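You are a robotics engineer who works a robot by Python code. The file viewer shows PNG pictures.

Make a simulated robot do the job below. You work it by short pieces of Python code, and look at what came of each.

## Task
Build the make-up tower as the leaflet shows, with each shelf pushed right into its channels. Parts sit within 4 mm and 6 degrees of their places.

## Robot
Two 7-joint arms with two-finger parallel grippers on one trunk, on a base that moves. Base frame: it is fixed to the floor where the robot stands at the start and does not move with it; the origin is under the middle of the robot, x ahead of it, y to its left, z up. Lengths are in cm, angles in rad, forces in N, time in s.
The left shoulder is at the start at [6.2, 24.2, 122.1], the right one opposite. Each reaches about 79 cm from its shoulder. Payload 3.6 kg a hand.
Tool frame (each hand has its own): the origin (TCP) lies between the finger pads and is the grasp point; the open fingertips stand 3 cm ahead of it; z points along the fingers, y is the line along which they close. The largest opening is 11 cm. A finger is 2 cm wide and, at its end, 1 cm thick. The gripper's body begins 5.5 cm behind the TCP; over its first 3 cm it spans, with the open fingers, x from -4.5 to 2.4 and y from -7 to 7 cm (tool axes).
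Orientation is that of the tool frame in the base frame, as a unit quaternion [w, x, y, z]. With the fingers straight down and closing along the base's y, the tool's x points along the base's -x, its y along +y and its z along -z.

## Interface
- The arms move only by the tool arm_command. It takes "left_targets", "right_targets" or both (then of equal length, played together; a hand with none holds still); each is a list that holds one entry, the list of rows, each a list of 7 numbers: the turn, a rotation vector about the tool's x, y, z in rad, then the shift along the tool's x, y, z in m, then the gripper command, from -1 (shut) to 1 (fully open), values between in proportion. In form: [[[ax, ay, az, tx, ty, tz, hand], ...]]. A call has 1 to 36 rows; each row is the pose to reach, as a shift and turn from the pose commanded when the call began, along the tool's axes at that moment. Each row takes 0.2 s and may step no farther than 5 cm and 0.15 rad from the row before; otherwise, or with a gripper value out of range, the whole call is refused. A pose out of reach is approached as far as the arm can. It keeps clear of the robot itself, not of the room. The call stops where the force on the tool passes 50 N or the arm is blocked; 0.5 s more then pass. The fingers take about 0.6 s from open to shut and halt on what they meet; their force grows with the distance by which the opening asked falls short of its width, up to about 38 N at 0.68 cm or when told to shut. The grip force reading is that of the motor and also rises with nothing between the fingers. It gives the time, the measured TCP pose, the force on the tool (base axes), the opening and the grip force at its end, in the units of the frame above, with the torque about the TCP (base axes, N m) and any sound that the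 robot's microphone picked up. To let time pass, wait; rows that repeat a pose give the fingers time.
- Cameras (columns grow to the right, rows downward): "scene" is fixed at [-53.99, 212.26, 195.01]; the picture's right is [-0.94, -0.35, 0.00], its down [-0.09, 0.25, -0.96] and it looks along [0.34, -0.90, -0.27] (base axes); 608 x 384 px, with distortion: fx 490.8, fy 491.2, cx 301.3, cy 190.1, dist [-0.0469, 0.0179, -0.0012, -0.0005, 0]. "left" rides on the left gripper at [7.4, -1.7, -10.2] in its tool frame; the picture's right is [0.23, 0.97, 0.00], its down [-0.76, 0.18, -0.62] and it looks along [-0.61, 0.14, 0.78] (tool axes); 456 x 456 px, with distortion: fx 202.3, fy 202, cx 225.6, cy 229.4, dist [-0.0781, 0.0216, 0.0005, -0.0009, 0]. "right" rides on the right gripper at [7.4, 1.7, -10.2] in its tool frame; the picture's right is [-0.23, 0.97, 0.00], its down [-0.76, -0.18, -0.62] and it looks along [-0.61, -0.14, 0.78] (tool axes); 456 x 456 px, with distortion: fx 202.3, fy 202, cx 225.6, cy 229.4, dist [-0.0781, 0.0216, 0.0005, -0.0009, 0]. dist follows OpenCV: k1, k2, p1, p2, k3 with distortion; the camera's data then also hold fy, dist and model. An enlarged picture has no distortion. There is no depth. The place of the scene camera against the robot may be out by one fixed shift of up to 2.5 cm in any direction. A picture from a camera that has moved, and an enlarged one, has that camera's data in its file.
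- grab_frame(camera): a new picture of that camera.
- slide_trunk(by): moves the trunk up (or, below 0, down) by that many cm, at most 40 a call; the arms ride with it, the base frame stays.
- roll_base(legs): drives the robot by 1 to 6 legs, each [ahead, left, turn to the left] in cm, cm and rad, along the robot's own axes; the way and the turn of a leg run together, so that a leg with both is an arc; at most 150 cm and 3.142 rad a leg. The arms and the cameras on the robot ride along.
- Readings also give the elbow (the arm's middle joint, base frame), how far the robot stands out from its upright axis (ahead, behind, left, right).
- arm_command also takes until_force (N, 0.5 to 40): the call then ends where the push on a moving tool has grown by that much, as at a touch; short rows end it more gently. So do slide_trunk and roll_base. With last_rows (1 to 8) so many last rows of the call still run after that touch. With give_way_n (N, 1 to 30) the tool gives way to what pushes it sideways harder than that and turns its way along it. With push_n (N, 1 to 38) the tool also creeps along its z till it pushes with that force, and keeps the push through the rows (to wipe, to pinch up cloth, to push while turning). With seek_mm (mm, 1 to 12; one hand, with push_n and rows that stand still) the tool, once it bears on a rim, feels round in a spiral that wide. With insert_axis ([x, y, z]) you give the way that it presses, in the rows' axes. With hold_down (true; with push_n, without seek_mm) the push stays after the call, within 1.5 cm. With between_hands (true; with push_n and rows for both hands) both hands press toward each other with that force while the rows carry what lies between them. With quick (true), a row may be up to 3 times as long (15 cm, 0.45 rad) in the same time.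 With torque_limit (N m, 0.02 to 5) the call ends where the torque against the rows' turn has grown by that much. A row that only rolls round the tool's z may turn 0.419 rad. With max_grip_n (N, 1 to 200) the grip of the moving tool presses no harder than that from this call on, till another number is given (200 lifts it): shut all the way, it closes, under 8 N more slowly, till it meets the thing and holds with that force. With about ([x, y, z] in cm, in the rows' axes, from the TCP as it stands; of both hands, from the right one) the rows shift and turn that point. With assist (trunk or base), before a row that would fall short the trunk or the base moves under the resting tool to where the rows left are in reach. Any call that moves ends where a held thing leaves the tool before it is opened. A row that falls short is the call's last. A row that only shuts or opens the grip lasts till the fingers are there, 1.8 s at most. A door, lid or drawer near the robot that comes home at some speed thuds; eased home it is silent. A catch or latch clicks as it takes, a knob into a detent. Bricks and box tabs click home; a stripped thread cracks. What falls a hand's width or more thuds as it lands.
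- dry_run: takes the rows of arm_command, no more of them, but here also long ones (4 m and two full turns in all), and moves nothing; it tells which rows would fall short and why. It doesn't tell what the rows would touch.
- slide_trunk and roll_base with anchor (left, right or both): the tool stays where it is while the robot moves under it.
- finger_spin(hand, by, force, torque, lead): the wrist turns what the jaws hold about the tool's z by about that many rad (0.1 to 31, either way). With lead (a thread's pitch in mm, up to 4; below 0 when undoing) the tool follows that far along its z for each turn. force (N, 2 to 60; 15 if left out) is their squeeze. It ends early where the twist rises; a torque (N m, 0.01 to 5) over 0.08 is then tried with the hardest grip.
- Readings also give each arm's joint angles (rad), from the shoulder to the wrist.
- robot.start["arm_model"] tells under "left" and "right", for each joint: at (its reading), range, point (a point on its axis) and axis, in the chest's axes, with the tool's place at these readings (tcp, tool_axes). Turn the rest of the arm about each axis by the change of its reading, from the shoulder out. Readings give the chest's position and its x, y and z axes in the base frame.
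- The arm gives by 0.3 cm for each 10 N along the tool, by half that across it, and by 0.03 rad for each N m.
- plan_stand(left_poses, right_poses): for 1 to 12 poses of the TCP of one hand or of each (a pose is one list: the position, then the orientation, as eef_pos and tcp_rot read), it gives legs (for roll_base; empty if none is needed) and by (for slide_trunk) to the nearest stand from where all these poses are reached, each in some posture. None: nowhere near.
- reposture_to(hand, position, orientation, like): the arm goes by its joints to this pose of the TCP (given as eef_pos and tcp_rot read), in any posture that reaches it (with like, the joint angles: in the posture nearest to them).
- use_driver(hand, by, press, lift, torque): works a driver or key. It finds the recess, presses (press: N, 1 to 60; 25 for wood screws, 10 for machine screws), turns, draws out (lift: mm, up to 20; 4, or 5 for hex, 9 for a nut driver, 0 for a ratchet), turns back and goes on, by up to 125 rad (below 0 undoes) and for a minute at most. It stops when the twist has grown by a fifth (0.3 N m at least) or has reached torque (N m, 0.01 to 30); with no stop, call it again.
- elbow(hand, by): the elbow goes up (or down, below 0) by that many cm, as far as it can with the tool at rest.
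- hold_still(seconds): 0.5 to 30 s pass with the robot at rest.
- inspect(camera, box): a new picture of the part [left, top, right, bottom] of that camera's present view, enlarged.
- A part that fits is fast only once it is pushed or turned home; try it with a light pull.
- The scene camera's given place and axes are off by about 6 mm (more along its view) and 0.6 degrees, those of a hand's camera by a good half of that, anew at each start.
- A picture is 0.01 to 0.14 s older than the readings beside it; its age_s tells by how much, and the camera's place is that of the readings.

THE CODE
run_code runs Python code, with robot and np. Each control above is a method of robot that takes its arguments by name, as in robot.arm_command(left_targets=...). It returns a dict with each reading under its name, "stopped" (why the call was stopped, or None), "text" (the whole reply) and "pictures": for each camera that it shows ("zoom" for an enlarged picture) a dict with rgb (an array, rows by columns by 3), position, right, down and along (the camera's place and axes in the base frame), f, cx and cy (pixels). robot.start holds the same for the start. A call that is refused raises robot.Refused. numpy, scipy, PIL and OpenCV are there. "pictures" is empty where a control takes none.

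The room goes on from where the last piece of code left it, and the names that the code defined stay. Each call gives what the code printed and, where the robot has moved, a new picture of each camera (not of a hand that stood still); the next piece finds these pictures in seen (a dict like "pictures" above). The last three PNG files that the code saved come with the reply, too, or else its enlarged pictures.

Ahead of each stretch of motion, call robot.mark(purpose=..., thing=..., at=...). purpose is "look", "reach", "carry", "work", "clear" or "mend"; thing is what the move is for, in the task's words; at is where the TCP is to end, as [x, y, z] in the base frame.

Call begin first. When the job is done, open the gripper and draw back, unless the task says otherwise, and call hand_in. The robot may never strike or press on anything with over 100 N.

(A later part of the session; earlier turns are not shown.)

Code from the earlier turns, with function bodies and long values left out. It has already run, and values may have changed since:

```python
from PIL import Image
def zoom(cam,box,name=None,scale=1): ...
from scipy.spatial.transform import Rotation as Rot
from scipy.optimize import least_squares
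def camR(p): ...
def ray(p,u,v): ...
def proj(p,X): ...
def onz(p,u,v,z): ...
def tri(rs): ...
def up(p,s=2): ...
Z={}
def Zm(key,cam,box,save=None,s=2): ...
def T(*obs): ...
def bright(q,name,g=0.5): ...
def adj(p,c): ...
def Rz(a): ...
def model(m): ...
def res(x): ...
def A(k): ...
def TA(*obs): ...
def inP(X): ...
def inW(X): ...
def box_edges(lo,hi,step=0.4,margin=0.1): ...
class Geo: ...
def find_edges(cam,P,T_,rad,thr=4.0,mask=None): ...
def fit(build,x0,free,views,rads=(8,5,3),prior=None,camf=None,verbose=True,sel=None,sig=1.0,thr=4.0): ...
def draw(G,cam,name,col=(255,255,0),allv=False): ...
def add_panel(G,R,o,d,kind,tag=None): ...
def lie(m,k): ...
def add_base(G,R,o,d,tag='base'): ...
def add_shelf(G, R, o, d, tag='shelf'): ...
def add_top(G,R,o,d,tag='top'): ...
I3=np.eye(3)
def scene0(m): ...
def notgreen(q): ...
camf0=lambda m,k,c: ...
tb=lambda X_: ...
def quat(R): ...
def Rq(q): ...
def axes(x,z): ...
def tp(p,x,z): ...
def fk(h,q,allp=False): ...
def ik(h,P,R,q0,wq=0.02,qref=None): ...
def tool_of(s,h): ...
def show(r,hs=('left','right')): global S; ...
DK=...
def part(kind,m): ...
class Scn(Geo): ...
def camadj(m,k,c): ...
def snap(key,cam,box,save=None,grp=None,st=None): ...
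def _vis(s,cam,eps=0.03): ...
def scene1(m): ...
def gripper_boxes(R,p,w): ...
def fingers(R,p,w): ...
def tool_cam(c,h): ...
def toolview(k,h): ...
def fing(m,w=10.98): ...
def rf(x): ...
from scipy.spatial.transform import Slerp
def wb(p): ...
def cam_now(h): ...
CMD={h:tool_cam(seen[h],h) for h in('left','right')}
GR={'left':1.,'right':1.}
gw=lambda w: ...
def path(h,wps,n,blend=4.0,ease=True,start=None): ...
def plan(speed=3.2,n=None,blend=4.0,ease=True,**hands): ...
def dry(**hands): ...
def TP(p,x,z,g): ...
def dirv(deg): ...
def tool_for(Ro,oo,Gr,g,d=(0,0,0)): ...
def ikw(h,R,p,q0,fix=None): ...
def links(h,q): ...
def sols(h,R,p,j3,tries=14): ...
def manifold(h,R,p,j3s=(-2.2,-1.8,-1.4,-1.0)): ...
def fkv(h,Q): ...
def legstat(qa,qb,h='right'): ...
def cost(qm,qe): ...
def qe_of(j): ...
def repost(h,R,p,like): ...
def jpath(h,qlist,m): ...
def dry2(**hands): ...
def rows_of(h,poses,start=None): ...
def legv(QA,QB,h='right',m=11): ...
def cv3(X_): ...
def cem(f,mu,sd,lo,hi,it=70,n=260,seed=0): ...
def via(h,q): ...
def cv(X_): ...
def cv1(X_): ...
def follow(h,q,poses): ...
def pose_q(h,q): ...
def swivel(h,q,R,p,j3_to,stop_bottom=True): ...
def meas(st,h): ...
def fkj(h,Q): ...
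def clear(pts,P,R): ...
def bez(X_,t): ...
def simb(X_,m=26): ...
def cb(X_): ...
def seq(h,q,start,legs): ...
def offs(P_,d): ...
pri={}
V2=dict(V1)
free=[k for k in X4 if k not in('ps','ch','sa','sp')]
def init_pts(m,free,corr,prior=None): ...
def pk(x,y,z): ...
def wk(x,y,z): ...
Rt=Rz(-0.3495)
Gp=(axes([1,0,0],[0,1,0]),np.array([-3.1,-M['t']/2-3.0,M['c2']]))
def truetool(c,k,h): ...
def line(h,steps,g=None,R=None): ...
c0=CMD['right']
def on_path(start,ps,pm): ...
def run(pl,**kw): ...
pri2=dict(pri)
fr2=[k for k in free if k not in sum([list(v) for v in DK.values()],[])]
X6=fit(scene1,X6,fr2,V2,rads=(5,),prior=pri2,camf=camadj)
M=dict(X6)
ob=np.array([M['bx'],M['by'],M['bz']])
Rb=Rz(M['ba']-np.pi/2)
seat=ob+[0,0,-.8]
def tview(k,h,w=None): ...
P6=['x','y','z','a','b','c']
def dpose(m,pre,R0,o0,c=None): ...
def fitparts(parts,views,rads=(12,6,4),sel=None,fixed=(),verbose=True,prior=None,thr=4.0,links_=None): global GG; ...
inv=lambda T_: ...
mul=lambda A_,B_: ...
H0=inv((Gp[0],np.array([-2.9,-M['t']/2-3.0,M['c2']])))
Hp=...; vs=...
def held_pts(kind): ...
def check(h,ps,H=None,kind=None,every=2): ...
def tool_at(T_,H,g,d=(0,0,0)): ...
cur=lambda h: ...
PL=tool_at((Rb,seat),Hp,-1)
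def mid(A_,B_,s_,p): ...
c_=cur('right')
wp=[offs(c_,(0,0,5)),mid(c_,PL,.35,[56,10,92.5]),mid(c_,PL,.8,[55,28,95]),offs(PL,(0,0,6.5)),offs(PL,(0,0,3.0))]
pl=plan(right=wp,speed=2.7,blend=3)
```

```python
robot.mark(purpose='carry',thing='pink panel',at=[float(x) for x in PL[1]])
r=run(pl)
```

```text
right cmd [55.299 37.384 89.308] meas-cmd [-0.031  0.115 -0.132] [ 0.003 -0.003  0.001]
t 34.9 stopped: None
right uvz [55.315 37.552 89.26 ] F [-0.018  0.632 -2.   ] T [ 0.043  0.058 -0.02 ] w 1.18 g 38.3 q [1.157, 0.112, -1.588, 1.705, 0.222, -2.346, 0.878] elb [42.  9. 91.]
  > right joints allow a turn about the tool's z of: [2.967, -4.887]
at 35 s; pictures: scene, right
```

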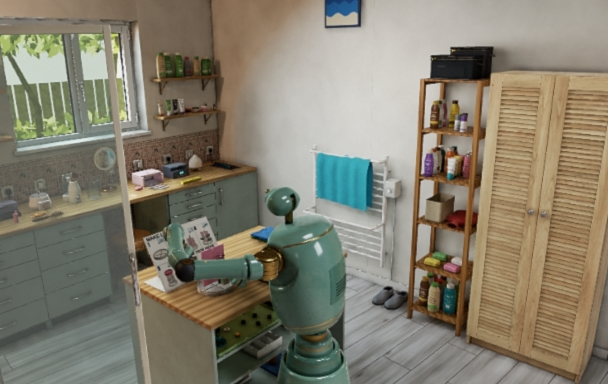

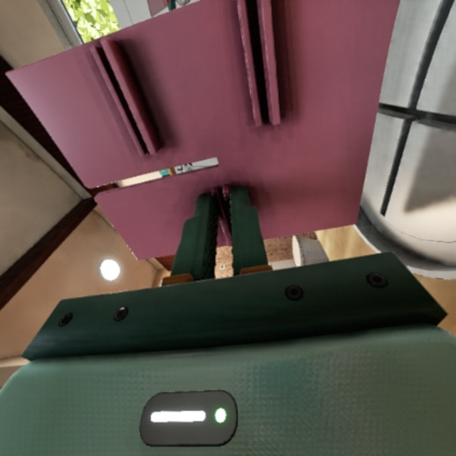

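```python
def wview(k): return camadj(M,k,Z[k])
def rel(A_,B_,pt=(0,0,0)):
    T_=mul(inv(A_),B_);return T_[0]@np.array(pt,float)+T_[1],Rot.from_matrix(T_[0]).as_rotvec()
def camtool(h,k): return tool_cam(Z[k],h)
snap('R5a','right',[0,0,230,270]);snap('R5b','right',[180,0,456,290]);snap('R5c','right',[330,0,456,150]);snap('R5d','right',[330,130,456,290])
snap('L5a','left',[150,150,265,260]);snap('L5b','left',[150,200,270,290])
Tt=camtool('right','R5a');Tb=(Rb,ob)
vs={k:wview(k) for k in('R5a','R5b','R5c','R5d')}
fr_=fitparts({'p':('pink',*mul(Tt,Hp)),'b':('base',*Tb)},vs,rads=(14,7,4))
print('R: panel in base',*rel(fr_['b'],fr_['p']),'in hand change',*rel(mul(Tt,Hp),fr_['p']))
draw(GG,vs['R5b'],'a.png');draw(GG,vs['R5d'],'b.png')
vl={k:wview(k) for k in('L5a','L5b')}
fl_=fitparts({'p':('pink',*fr_['p']),'b':('base',*fr_['b'])},vl,rads=(10,6,4))
print('L: panel in base',*rel(fl_['b'],fl_['p']))
draw(GG,vl['L5a'],'c.png');
```

```text
px=0.0083(0.003) py=0.0150(0.003) pz=0.0196(0.002) pa=0.0065(0.000) pb=0.0107(0.000) pc=0.0006(0.001) bx=0.4190(0.011) by=0.0978(0.003) bz=-0.3934(0.008) ba=0.0538(0.002) bb=0.0768(0.003) bc=0.0343(0.001)
{'R5a': (181, 0.69), 'R5b': (165, 0.62), 'R5c': (41, 0.32), 'R5d': (50, 0.56)}
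R: panel in base [ 0.019 -0.734  2.344] [ 0.082 -0.018 -0.033] in hand change [-0.04  -0.114  0.02 ] [-0.012  0.002  0.001]
px=0.0223(0.004) py=-0.2929(0.034) pz=-0.0156(0.020) pa=-0.0045(0.001) pb=0.0033(0.001) pc=-0.0026(0.001) bx=-0.2136(0.006) by=0.5364(0.040) bz=0.3771(0.032) ba=0.0203(0.002) bb=-0.0151(0.002) bc=-0.0072(0.001)
{'L5a': (222, 0.78), 'L5b': (234, 0.72)}
L: panel in base [ 0.744 -0.216  2.036] [ 0.072 -0.048 -0.03 ]
at 35 s; pictures: a.png, b.png, c.png
```

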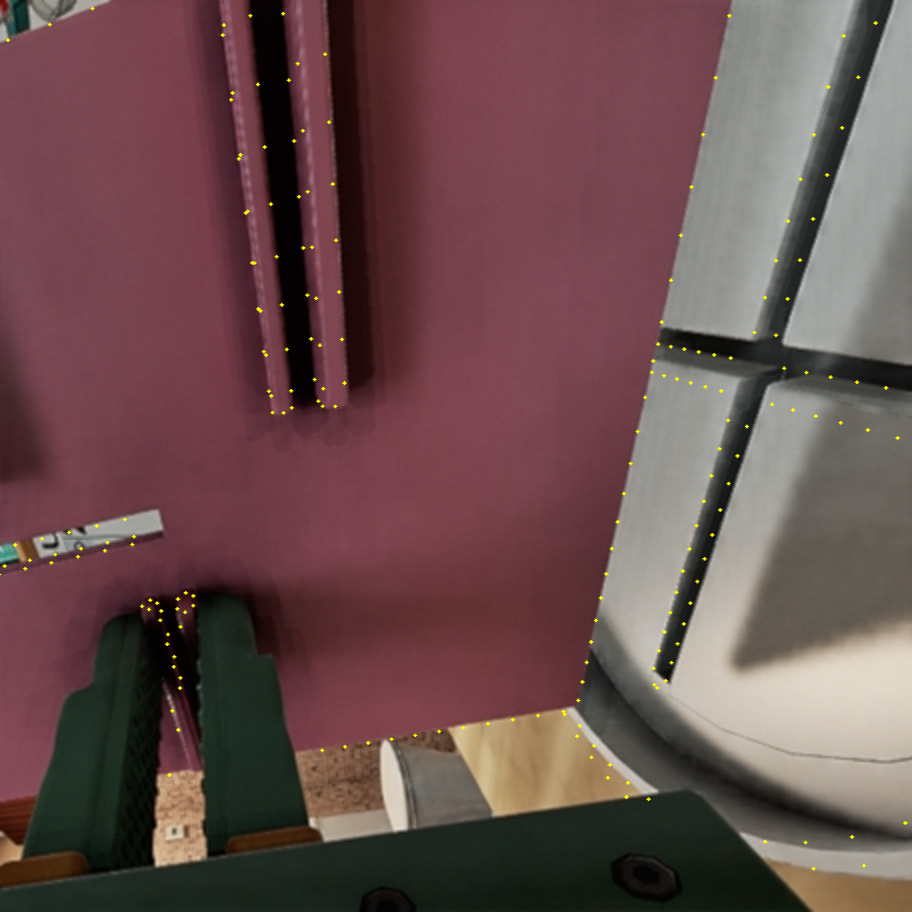

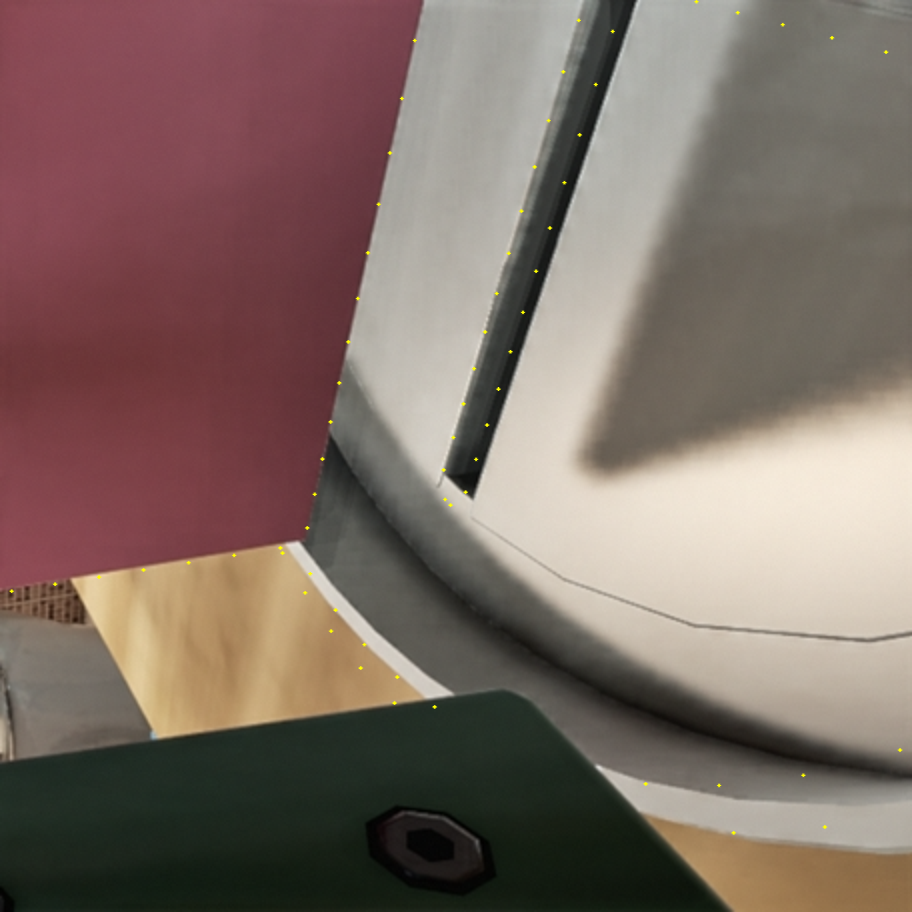

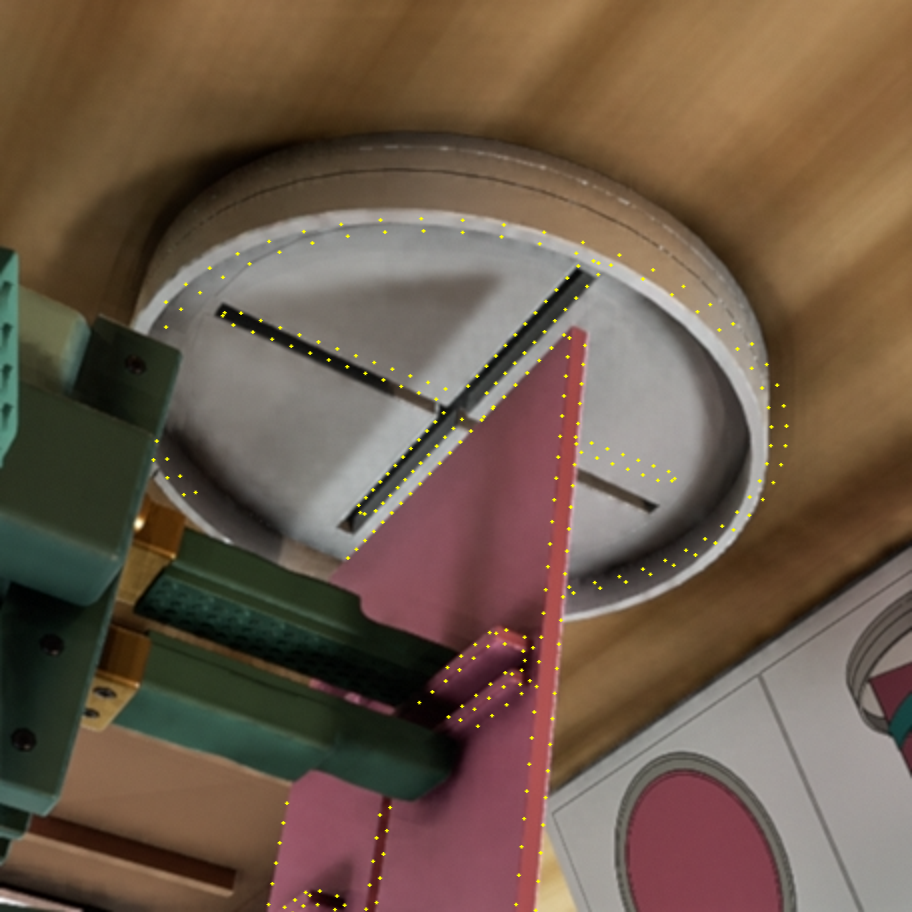

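```python
def init_shift(T_,corr,w=.3,rot=0.002):
    def rf(x):
        R=Rot.from_rotvec(x[3:]).as_matrix()@T_[0]
        return np.r_[np.concatenate([proj(c,R@np.array(p,float)+T_[1]+x[:3])[0]-uv for c,p,uv in corr])/2,x[:3]/w,x[3:]/rot]
    s=least_squares(rf,np.zeros(6));print('shift',tb(s.x[:3]),s.x[3:],'res',np.abs(s.fun[:-6]).max()*2)
    return Rot.from_rotvec(s.x[3:]).as_matrix()@T_[0],T_[1]+s.x[:3]
lev=lambda n,s_=.0007,yaw=.01:{n+'a':(0,s_),n+'b':(0,s_),n+'c':(0,yaw)}
sl=M['sl']
Tb1=init_shift(Tb,[(vs['R5b'],[0,0,0],(769,358)),(vs['R5d'],[-sl,.3,0],(442,475)),(vs['R5d'],[-sl,-.3,0],(474,500))])
fr_=fitparts({'p':('pink',*fr_['p']),'b':('base',*Tb1)},vs,rads=(8,5),prior=lev('b'),thr=2.5)
print('R: panel in base',*rel(fr_['b'],fr_['p']),'in hand change',*rel(mul(Tt,Hp),fr_['p']))
draw(GG,vs['R5b'],'a.png');draw(GG,vs['R5c'],'b.png')
vl={k:camadj(M,k,dict(Z[k],grp='n2L')) for k in('L5a','L5b')}
fl_=fitparts({'p':('pink',*mul(Tb,mul(inv(fr_['b']),fr_['p']))),'b':('base',*Tb)},vl,rads=(8,5),prior={**lev('b'),**lev('p',.002,.002),'px':(0,.1),'py':(0,.1),'pz':(0,.1)})
print('L: panel in base',*rel(fl_['b'],fl_['p']))
draw(GG,vl['L5a'],'c.png');
```

```text
shift [-0.246 -0.313 -0.055] [ 0.002 -0.001 -0.001] res 4.541529223941268
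px=-0.0023(0.003) py=0.0006(0.003) pz=-0.0009(0.002) pa=0.0002(0.000) pb=-0.0005(0.000) pc=0.0005(0.001) bx=0.1860(0.010) by=0.0481(0.004) bz=-0.1065(0.007) ba=0.0003(0.001) bb=-0.0000(0.001) bc=0.0008(0.001)
{'R5a': (189, 0.68), 'R5b': (190, 0.78), 'R5c': (46, 0.8), 'R5d': (56, 1.09)}
R: panel in base [-0.35  -0.068  2.166] [-0.009  0.004  0.002] in hand change [-0.043 -0.113  0.019] [-0.012  0.003  0.001]
px=-0.0664(0.004) py=-0.0492(0.032) pz=-0.0340(0.019) pa=-0.0007(0.001) pb=-0.0038(0.001) pc=-0.0009(0.001) bx=0.0035(0.004) by=-0.0524(0.019) bz=-0.0357(0.016) ba=-0.0001(0.001) bb=0.0003(0.001) bc=0.0010(0.001)
{'L5a': (284, 0.48), 'L5b': (279, 0.45)}
L: panel in base [-0.335 -0.1    2.167] [-0.005  0.005  0.001]
at 35 s; pictures: a.png, b.png, c.png
```

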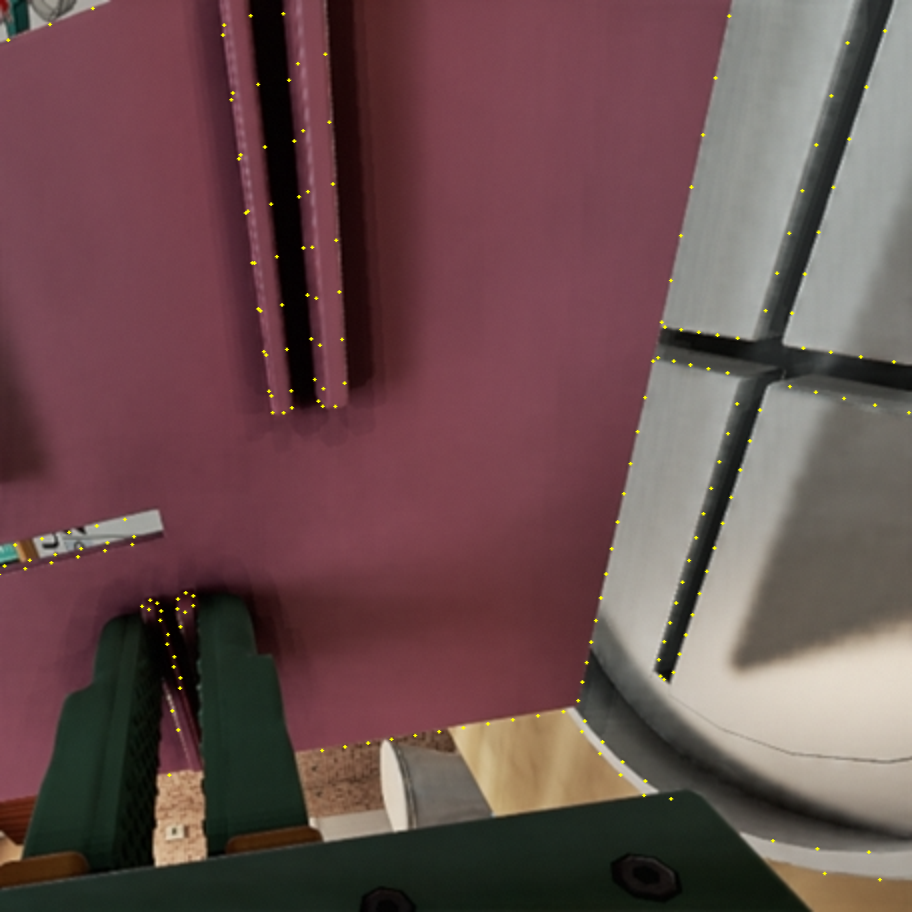

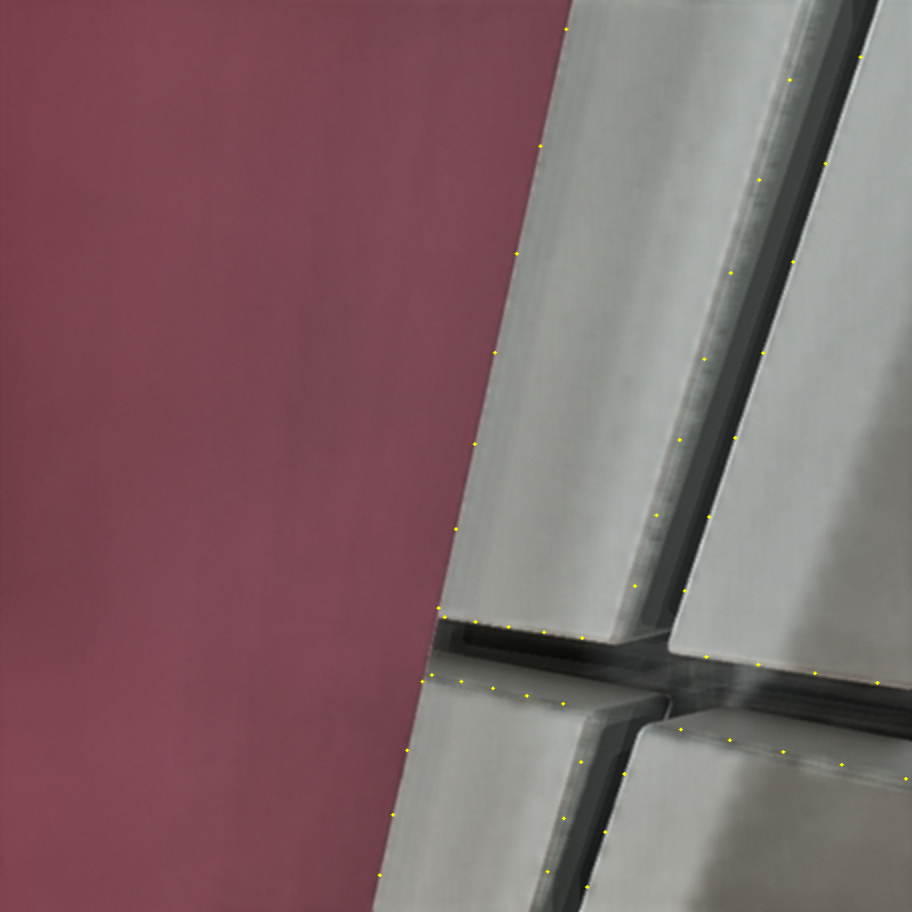

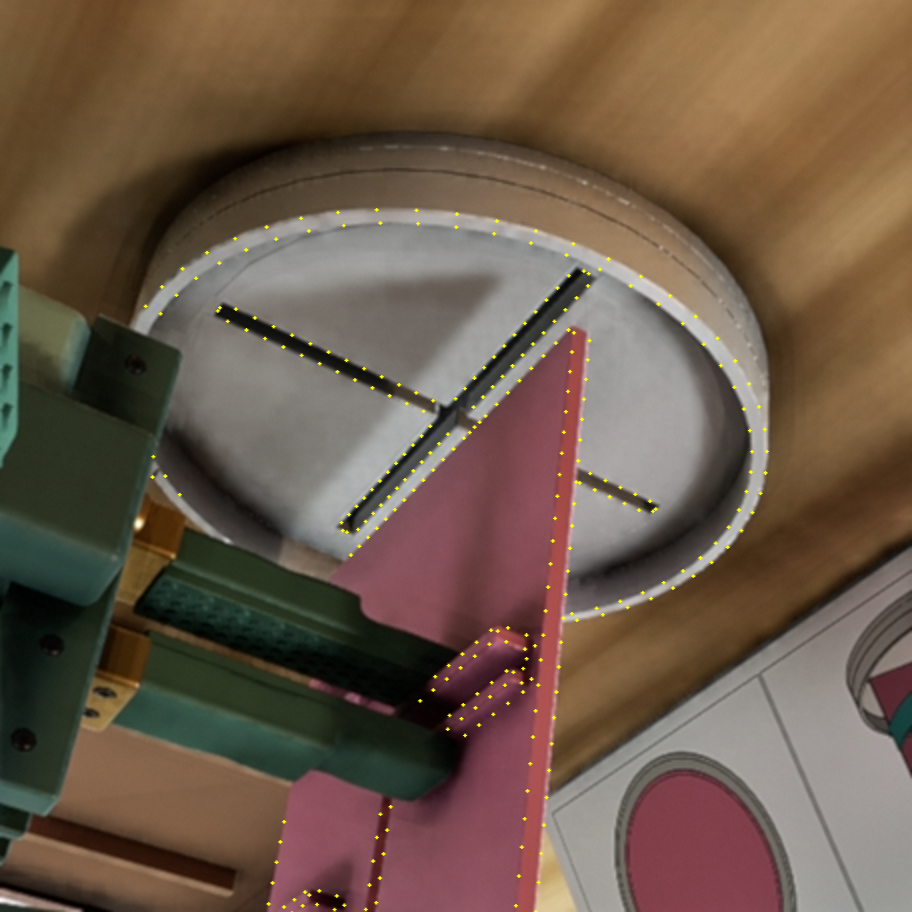

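```python
def corrected(h,Tbase,Tcur_rel,Tgoal_rel,g=None):
    """command that moves the held part from Tcur_rel to Tgoal_rel (both relative to Tbase)"""
    D_=mul(mul(Tbase,Tgoal_rel),inv(mul(Tbase,Tcur_rel)));R,p=mul(D_,CMD[h]);return (Rot.from_matrix(R).as_matrix(),p,GR[h] if g is None else g)
Tr=lambda p,rv=(0,0,0):(Rot.from_rotvec(rv).as_matrix(),np.array(p,float))
Hp=mul(inv(Tt),fr_['p'])
now=Tr([-.345,-.08,2.17],[-.008,.004,.0015])
robot.mark(purpose='carry',thing='pink panel',at=[float(x) for x in PL[1]])
r=run(plan(right=[corrected('right',Tb,now,Tr([0,0,.9])),corrected('right',Tb,now,Tr([0,0,.25]))],n=5,blend=.3))
def look_pink(tag,guess):
    global vs,vl,Tt
    snap(f'R{tag}a','right',[0,0,230,270]);snap(f'R{tag}b','right',[180,0,456,290]);snap(f'R{tag}c','right',[330,0,456,150]);snap(f'R{tag}d','right',[320,130,456,290])
    snap(f'L{tag}a','left',[150,150,265,260],grp='n2L');snap(f'L{tag}b','left',[150,200,270,290],grp='n2L')
    Tt=camtool('right',f'R{tag}a');vs={k:wview(k) for k in[f'R{tag}{x}' for x in'abcd']};vl={k:wview(k) for k in[f'L{tag}{x}' for x in'ab']}
    Tp=fitparts({'p':('pink',*mul(Tt,Hp))},vs,rads=(8,4),verbose=False)['p']
    f=fitparts({'p':('pink',*Tp),'b':('base',*mul(Tp,inv(guess)))},vs,rads=(9,5),prior=lev('b',.002),thr=2.5)
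    print('R: panel in base',*rel(f['b'],f['p']),'in hand change',*rel(mul(Tt,Hp),f['p']))
    draw(GG,vs[f'R{tag}d'],'a.png');Image.fromarray(vs[f'R{tag}c']['rgb']).save('b.png')
    g=fitparts({'p':('pink',*mul(Tb,mul(inv(f['b']),f['p']))),'b':('base',*Tb)},vl,rads=(6,4),prior={**lev('b'),**lev('p',.002,.002),'px':(0,.1),'py':(0,.1),'pz':(0,.1)})
    print('L: panel in base',*rel(g['b'],g['p']));Image.fromarray(vl[f'L{tag}a']['rgb']).save('c.png');return f,g
fr_,fl_=look_pink(6,Tr([0,0,.25]))
```

```text
right cmd [55.305 37.083 87.352] meas-cmd [-0.006  0.064  0.044] [0.002 0.002 0.003]
t 36.2 stopped: None
right uvz [55.293 37.203 87.45 ] F [ 0.846  0.308 -1.9  ] T [0.066 0.024 0.   ] w 1.18 g 38.2 q [1.138, 0.119, -1.616, 1.669, 0.19, -2.318, 0.899] elb [41.  9. 90.]
  > right joints allow a turn about the tool's z of: [2.967, -4.887]
px=0.0015(0.003) py=-0.0022(0.003) pz=-0.0018(0.002) pa=-0.0002(0.000) pb=-0.0001(0.000) pc=-0.0004(0.001) bx=0.0843(0.011) by=0.0882(0.004) bz=-0.1038(0.006) ba=0.0043(0.001) bb=0.0002(0.001) bc=0.0038(0.001)
{'R6a': (192, 0.76), 'R6b': (188, 0.51), 'R6c': (43, 0.35), 'R6d': (72, 0.72)}
R: panel in base [ 0.113 -0.047  0.352] [ 0.002 -0.004 -0.004] in hand change [ 0.001 -0.036 -0.   ] [-0.002 -0.    -0.   ]
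px=0.0935(0.003) py=-0.3445(0.032) pz=-0.1922(0.018) pa=0.0032(0.001) pb=0.0065(0.001) pc=0.0048(0.001) bx=-0.0142(0.005) by=-0.0078(0.021) bz=-0.0072(0.018) ba=0.0002(0.001) bb=0.0002(0.001) bc=0.0008(0.001)
{'L6a': (286, 0.58), 'L6b': (256, 0.6)}
L: panel in base [0.385 0.101 0.167] [-0.005 -0.003 -0.   ]
at 36 s; pictures: scene, right, a.png, b.png, c.png
```

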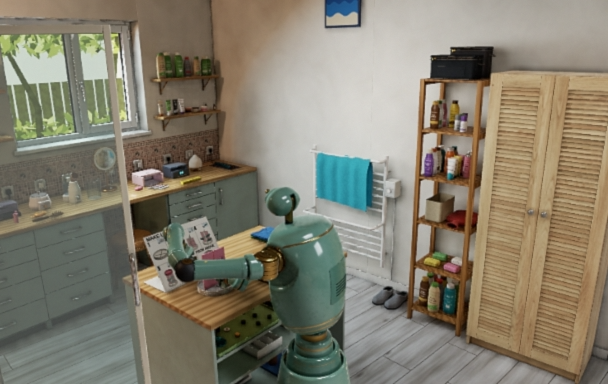

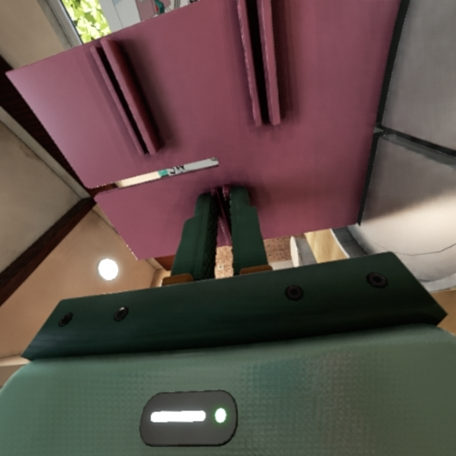

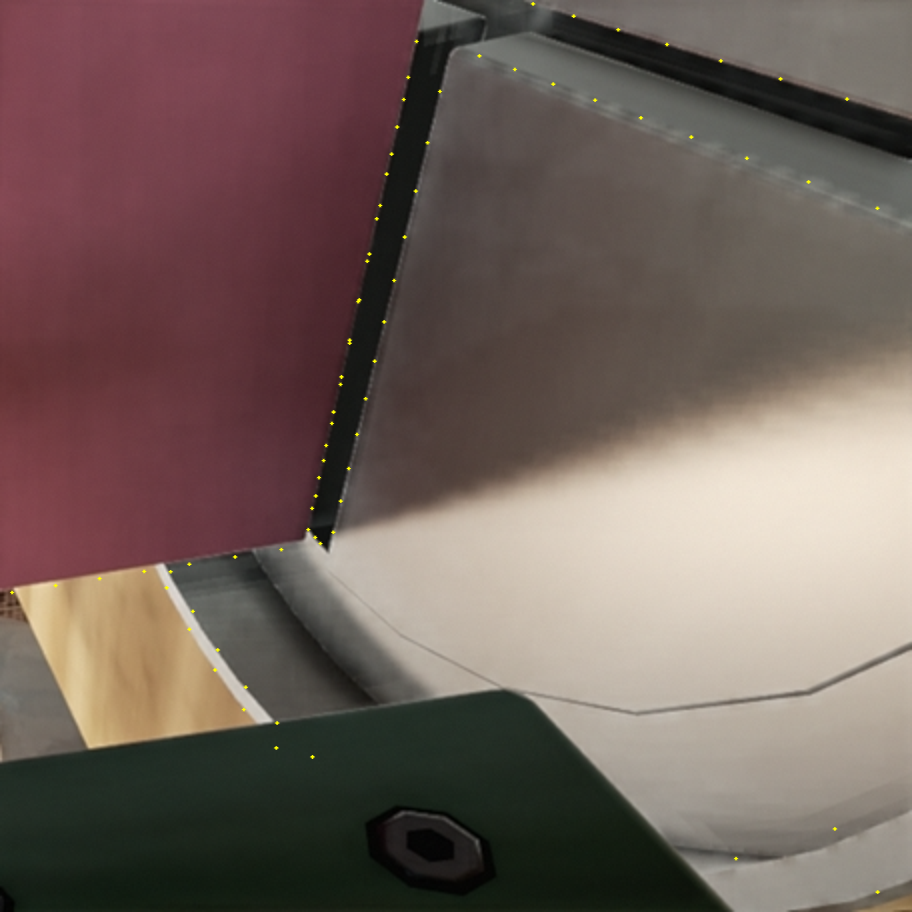

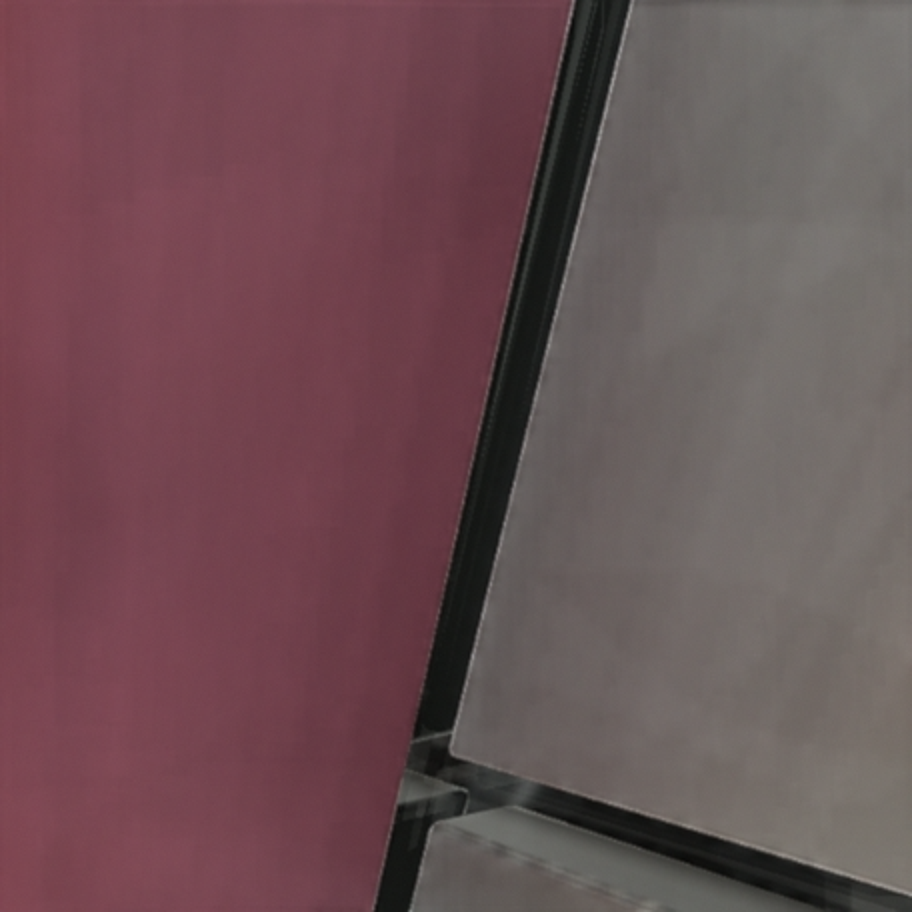

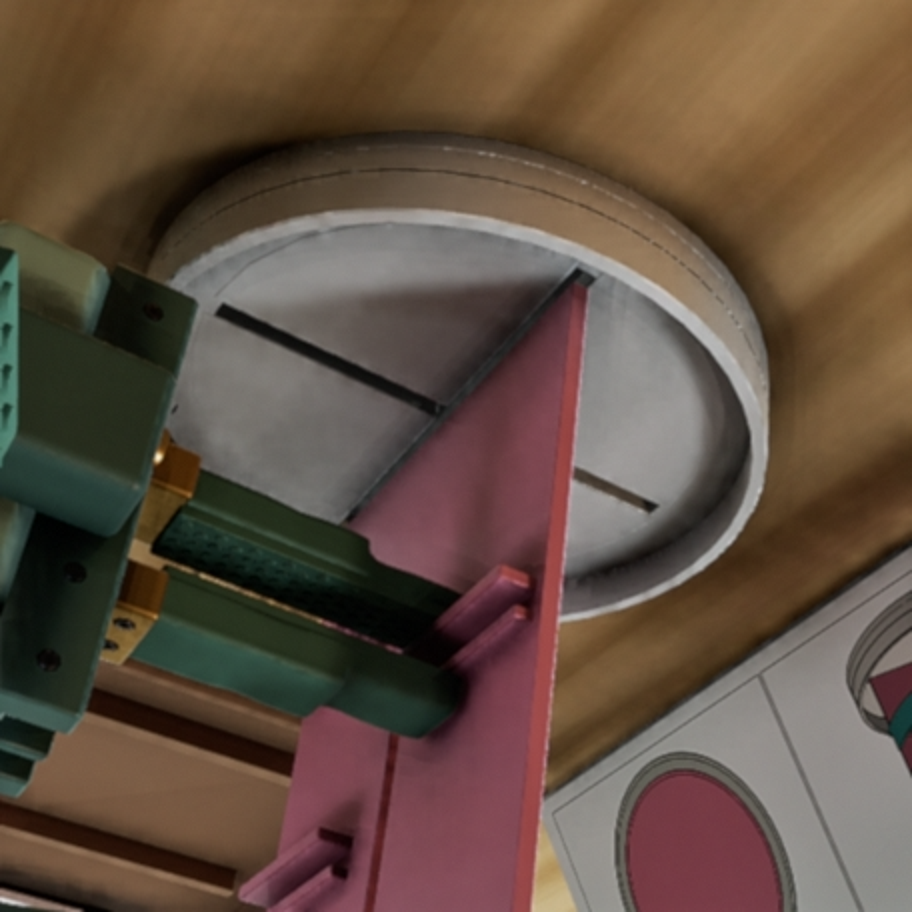

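```python
def joint(parts,groups,fixed=(),rads=(7,4),prior=None,sel=None,thr=3.,verbose=False,gsig=(.3,.004)):
    """parts: name->(kind,R,o); groups: name->(dict of views, pivot). Each group of views gets its own small rigid offset."""
    cen={'pink':[0,0,9.5],'white':[0,0,9.5],'shelf':[3,3,0]}
    m0={n+k:0. for n in list(parts)+list(groups) for k in P6};views={};pr=dict(prior or {})
    for g,(vv,piv) in groups.items():
        for k,c in vv.items(): views[k]=dict(c,_g=g,_piv=np.array(piv,float))
        for k in P6: pr.setdefault(g+k,(0,gsig[0] if k in'xyz' else gsig[1]))
    def camf(m,k,c):
        g=c['_g'];dR=Rot.from_rotvec([m[g+x] for x in'abc']).as_matrix();q=dict(c);d=np.array([m[g+x] for x in'xyz'])
        q['position']=dR@(c['position']-c['_piv'])+c['_piv']+d
        for a in('right','down','along'): q[a]=dR@c[a]
        return q
    def build(m):
        G=Scn()
        for n,(kind,R,o) in parts.items(): G.add(kind,M,*dpose(m,n,R,o,cen.get(kind)),pre=n+':')
        return G
    fr=[n+k for n in list(parts)+list(groups) for k in P6 if n not in fixed and n+k not in fixed]
    m=fit(build,m0,fr,views,rads=rads,sel=sel,verbose=verbose,prior={k:v for k,v in pr.items() if k in fr},thr=thr,camf=camf)
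    global GG,VV,MM;GG=build(m);VV={k:camf(m,k,c) for k,c in views.items()};MM=m
    return {n:dpose(m,n,R,o,cen.get(kind)) for n,(kind,R,o) in parts.items()}
def moved(vv,D_):
    out={}
    for k,c in vv.items():
        q=dict(c);q['position']=D_[0]@c['position']+D_[1]
        for a in('right','down','along'): q[a]=D_[0]@c[a]
        q['occ']=[(D_[0]@R,D_[0]@o+D_[1],lo_,hi_) for R,o,lo_,hi_ in c.get('occ',[])];out[k]=q
    return out
snap('S6','scene',[192,268,240,302]);vsc={'S6':wview('S6')}
D_=mul(Tb,inv(fr_['b']))
f=joint({'p':('pink',*mul(D_,fr_['p'])),'b':('base',*Tb)},{'R':(moved(vs,D_),ob),'L':(vl,ob),'S':(vsc,ob)},fixed=('b',),verbose=True,prior={**{g+k:(0,.01 if k in'xyz' else .0005) for g in'LS' for k in P6}})
print(*rel(f['b'],f['p']))
draw(GG,VV['S6'],'a.png');draw(GG,VV['L6a'],'b.png');Zm('tmp','left',[205,172,240,207],'c.png');
```

```text
px=0.1016(0.005) py=-0.0426(0.005) pz=-0.0435(0.004) pa=0.0050(0.001) pb=0.0024(0.001) pc=0.0066(0.001) Rx=0.0809(0.006) Ry=0.0017(0.003) Rz=-0.0454(0.004) Ra=0.0046(0.000) Rb=0.0027(0.001) Rc=0.0047(0.001) Lx=0.0114(0.003) Ly=0.0058(0.007) Lz=0.0065(0.006) La=-0.0003(0.000) Lb=-0.0001(0.000) Lc=-0.0002(0.000) Sx=0.0068(0.006) Sy=0.0102(0.008) Sz=-0.0095(0.005) Sa=-0.0001(0.000) Sb=0.0002(0.000) Sc=-0.0002(0.000)
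{'R6a': (187, 0.66), 'R6b': (186, 0.54), 'R6c': (43, 0.33), 'R6d': (67, 0.67), 'L6a': (298, 0.53), 'L6b': (279, 0.6), 'S6': (129, 0.67)}
[0.081 0.025 0.309] [-0.002 -0.     0.002]
at 36 s; pictures: a.png, b.png, c.png
```

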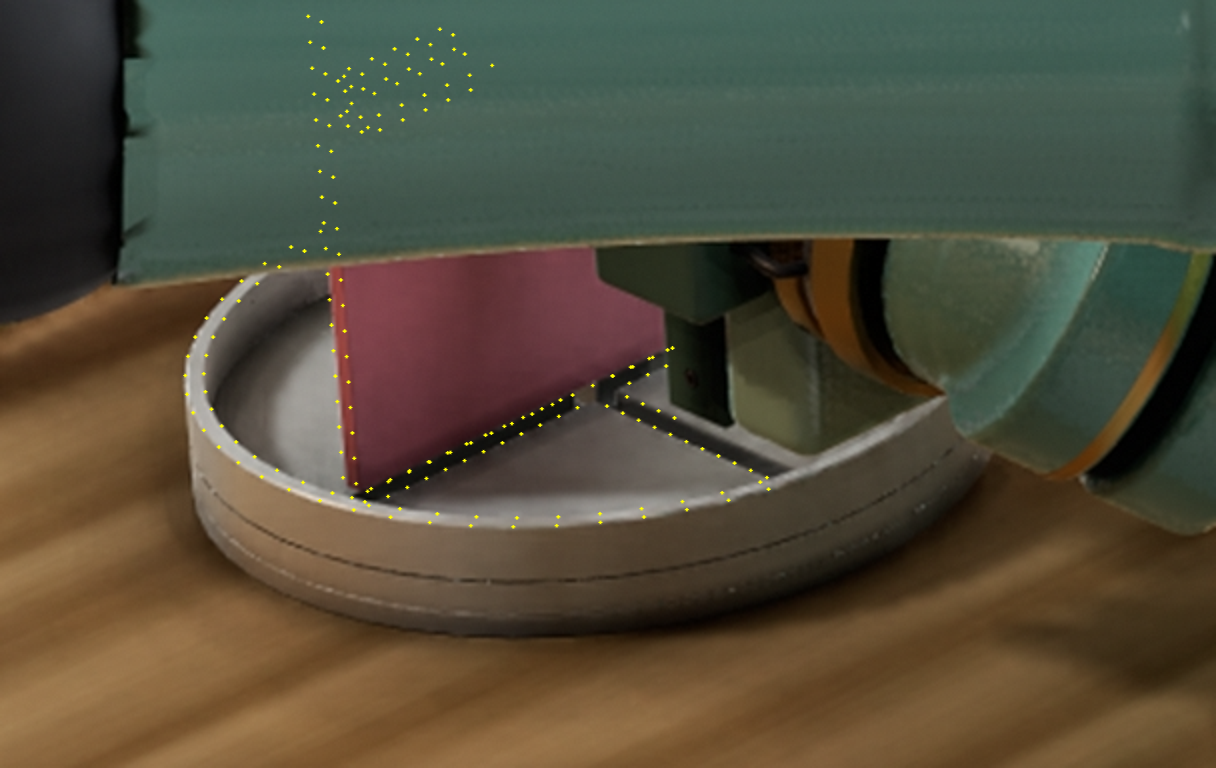

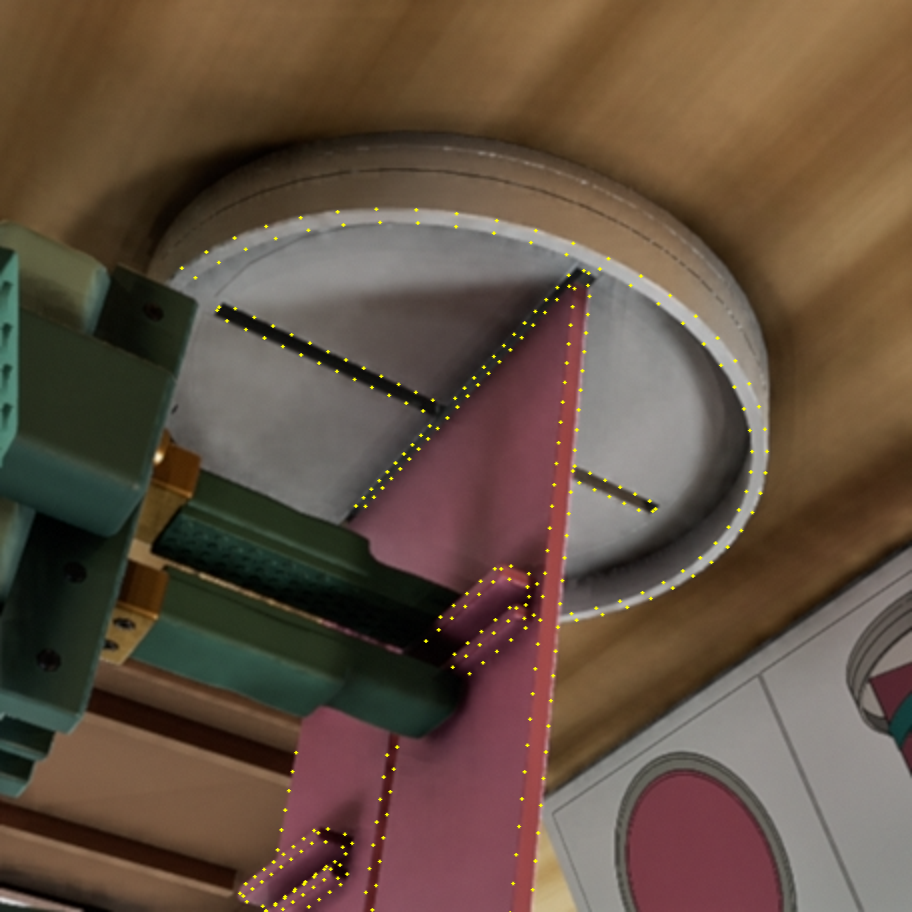

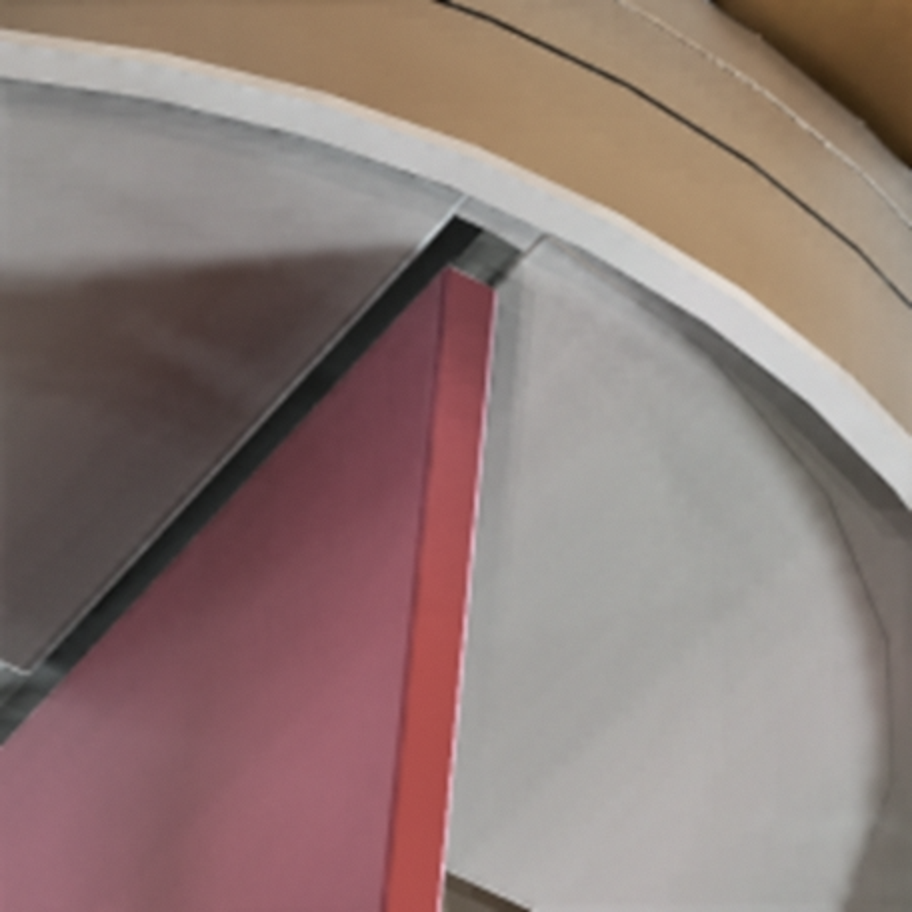

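```python
robot.mark(purpose='work',thing='pink panel',at=[float(x) for x in CMD['right'][1]+[0,0,-1.1]])
c0=CMD['right']
r=run({'right':line('right',[(-.02,.06,-z) for z in np.arange(.08,1.5,.1)])},until_force=3)
print(tb(CMD['right'][1]-c0[1]))
```

```text
right cmd [55.285 37.143 86.289] meas-cmd [ 0.032  0.018 -0.   ] [0.003 0.003 0.002]
t 39.5 stopped: stopped in row 14 (right hand): the force on the tool changed by as much as was asked; the commanded pose now lies on the row's line, as far along as the tool got
right uvz [55.336 37.261 86.38 ] F [ 0.119  0.256 -0.4  ] T [ 0.085  0.031 -0.01 ] w 1.18 g 37.7 q [1.134, 0.112, -1.641, 1.637, 0.19, -2.313, 0.932] elb [41.  9. 90.]
  > right joints allow a turn about the tool's z of: [2.967, -4.887]
  > stopped in row 14 (right hand): the force on the tool changed by as much as was asked; the commanded pose now lies on the row's line, as far along as the tool got
[-0.02   0.06  -1.063]
at 39 s; pictures: scene, right
```

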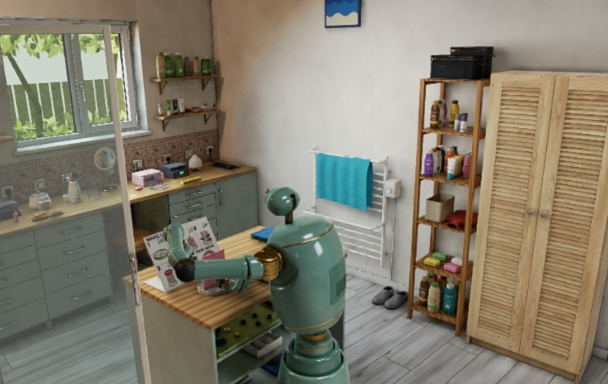

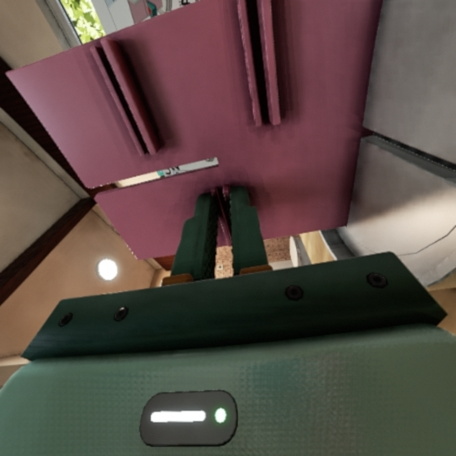

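```python
robot.mark(purpose='work',thing='pink panel',at=[float(x) for x in CMD['right'][1]])
c1=CMD['right']
r=run({'right':line('right',[(0,0,-z) for z in (.05,.1,.15,.2,.25,.3)])},until_force=8)
def pinklook(tag,guess):
    snap(f'R{tag}a','right',[0,0,230,270]);snap(f'R{tag}b','right',[180,0,456,290]);snap(f'R{tag}d','right',[320,100,456,290])
    snap(f'L{tag}a','left',[150,150,265,260],grp='n2L');snap(f'L{tag}b','left',[150,200,270,290],grp='n2L');snap(f'S{tag}','scene',[192,268,240,302])
    vs={k:wview(k) for k in[f'R{tag}{x}' for x in'abd']};vl={k:wview(k) for k in[f'L{tag}{x}' for x in'ab']}
    Tt=camtool('right',f'R{tag}a');Tp=fitparts({'p':('pink',*mul(Tt,Hp))},vs,rads=(10,5),verbose=False,sel=lambda k,t,P:P[:,2]>77.6)['p']
    print('in hand change',*rel(mul(Tt,Hp),Tp))
    D_=mul(mul(Tb,guess),inv(Tp))
    f=joint({'p':('pink',*mul(Tb,guess)),'b':('base',*Tb)},{'R':(moved(vs,D_),ob),'L':(vl,ob),'S':({f'S{tag}':wview(f'S{tag}')},ob)},prior={**lev('b'),'bz':(0,.005),**{g+k:(0,.005 if k in'xyz' else .0003) for g in'LS' for k in P6}},sel=lambda k,t,P:~(np.char.startswith(t,'p:')&(P[:,2]<77.6)))
    print('panel in base',*rel(f['b'],f['p']),'base moved',*rel(Tb,f['b']));return f
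f=pinklook(7,Tr([0,0,-.8]));draw(GG,VV['L7a'],'a.png');draw(GG,VV['R7d'],'b.png');draw(GG,VV['S7'],'c.png');
```

```text
right cmd [55.285 37.143 85.989] meas-cmd [-0.122  0.055  0.198] [ 0.003 -0.006  0.004]
t 40.8 stopped: None
right uvz [55.158 37.282 86.15 ] F [-1.256 -0.351  6.7  ] T [ 0.024 -0.066  0.01 ] w 1.18 g 37.8 q [1.134, 0.11, -1.644, 1.632, 0.182, -2.311, 0.935] elb [41.  9. 91.]
  > right joints allow a turn about the tool's z of: [2.793, -4.887]
in hand change [-0.013  0.01   0.005] [-0.001  0.001 -0.004]
panel in base [ 0.011 -0.01  -0.776] [ 0.004  0.001 -0.002] base moved [ 0.019 -0.025 -0.004] [-0.     0.     0.002]
at 41 s; pictures: scene, a.png, b.png, c.png
```

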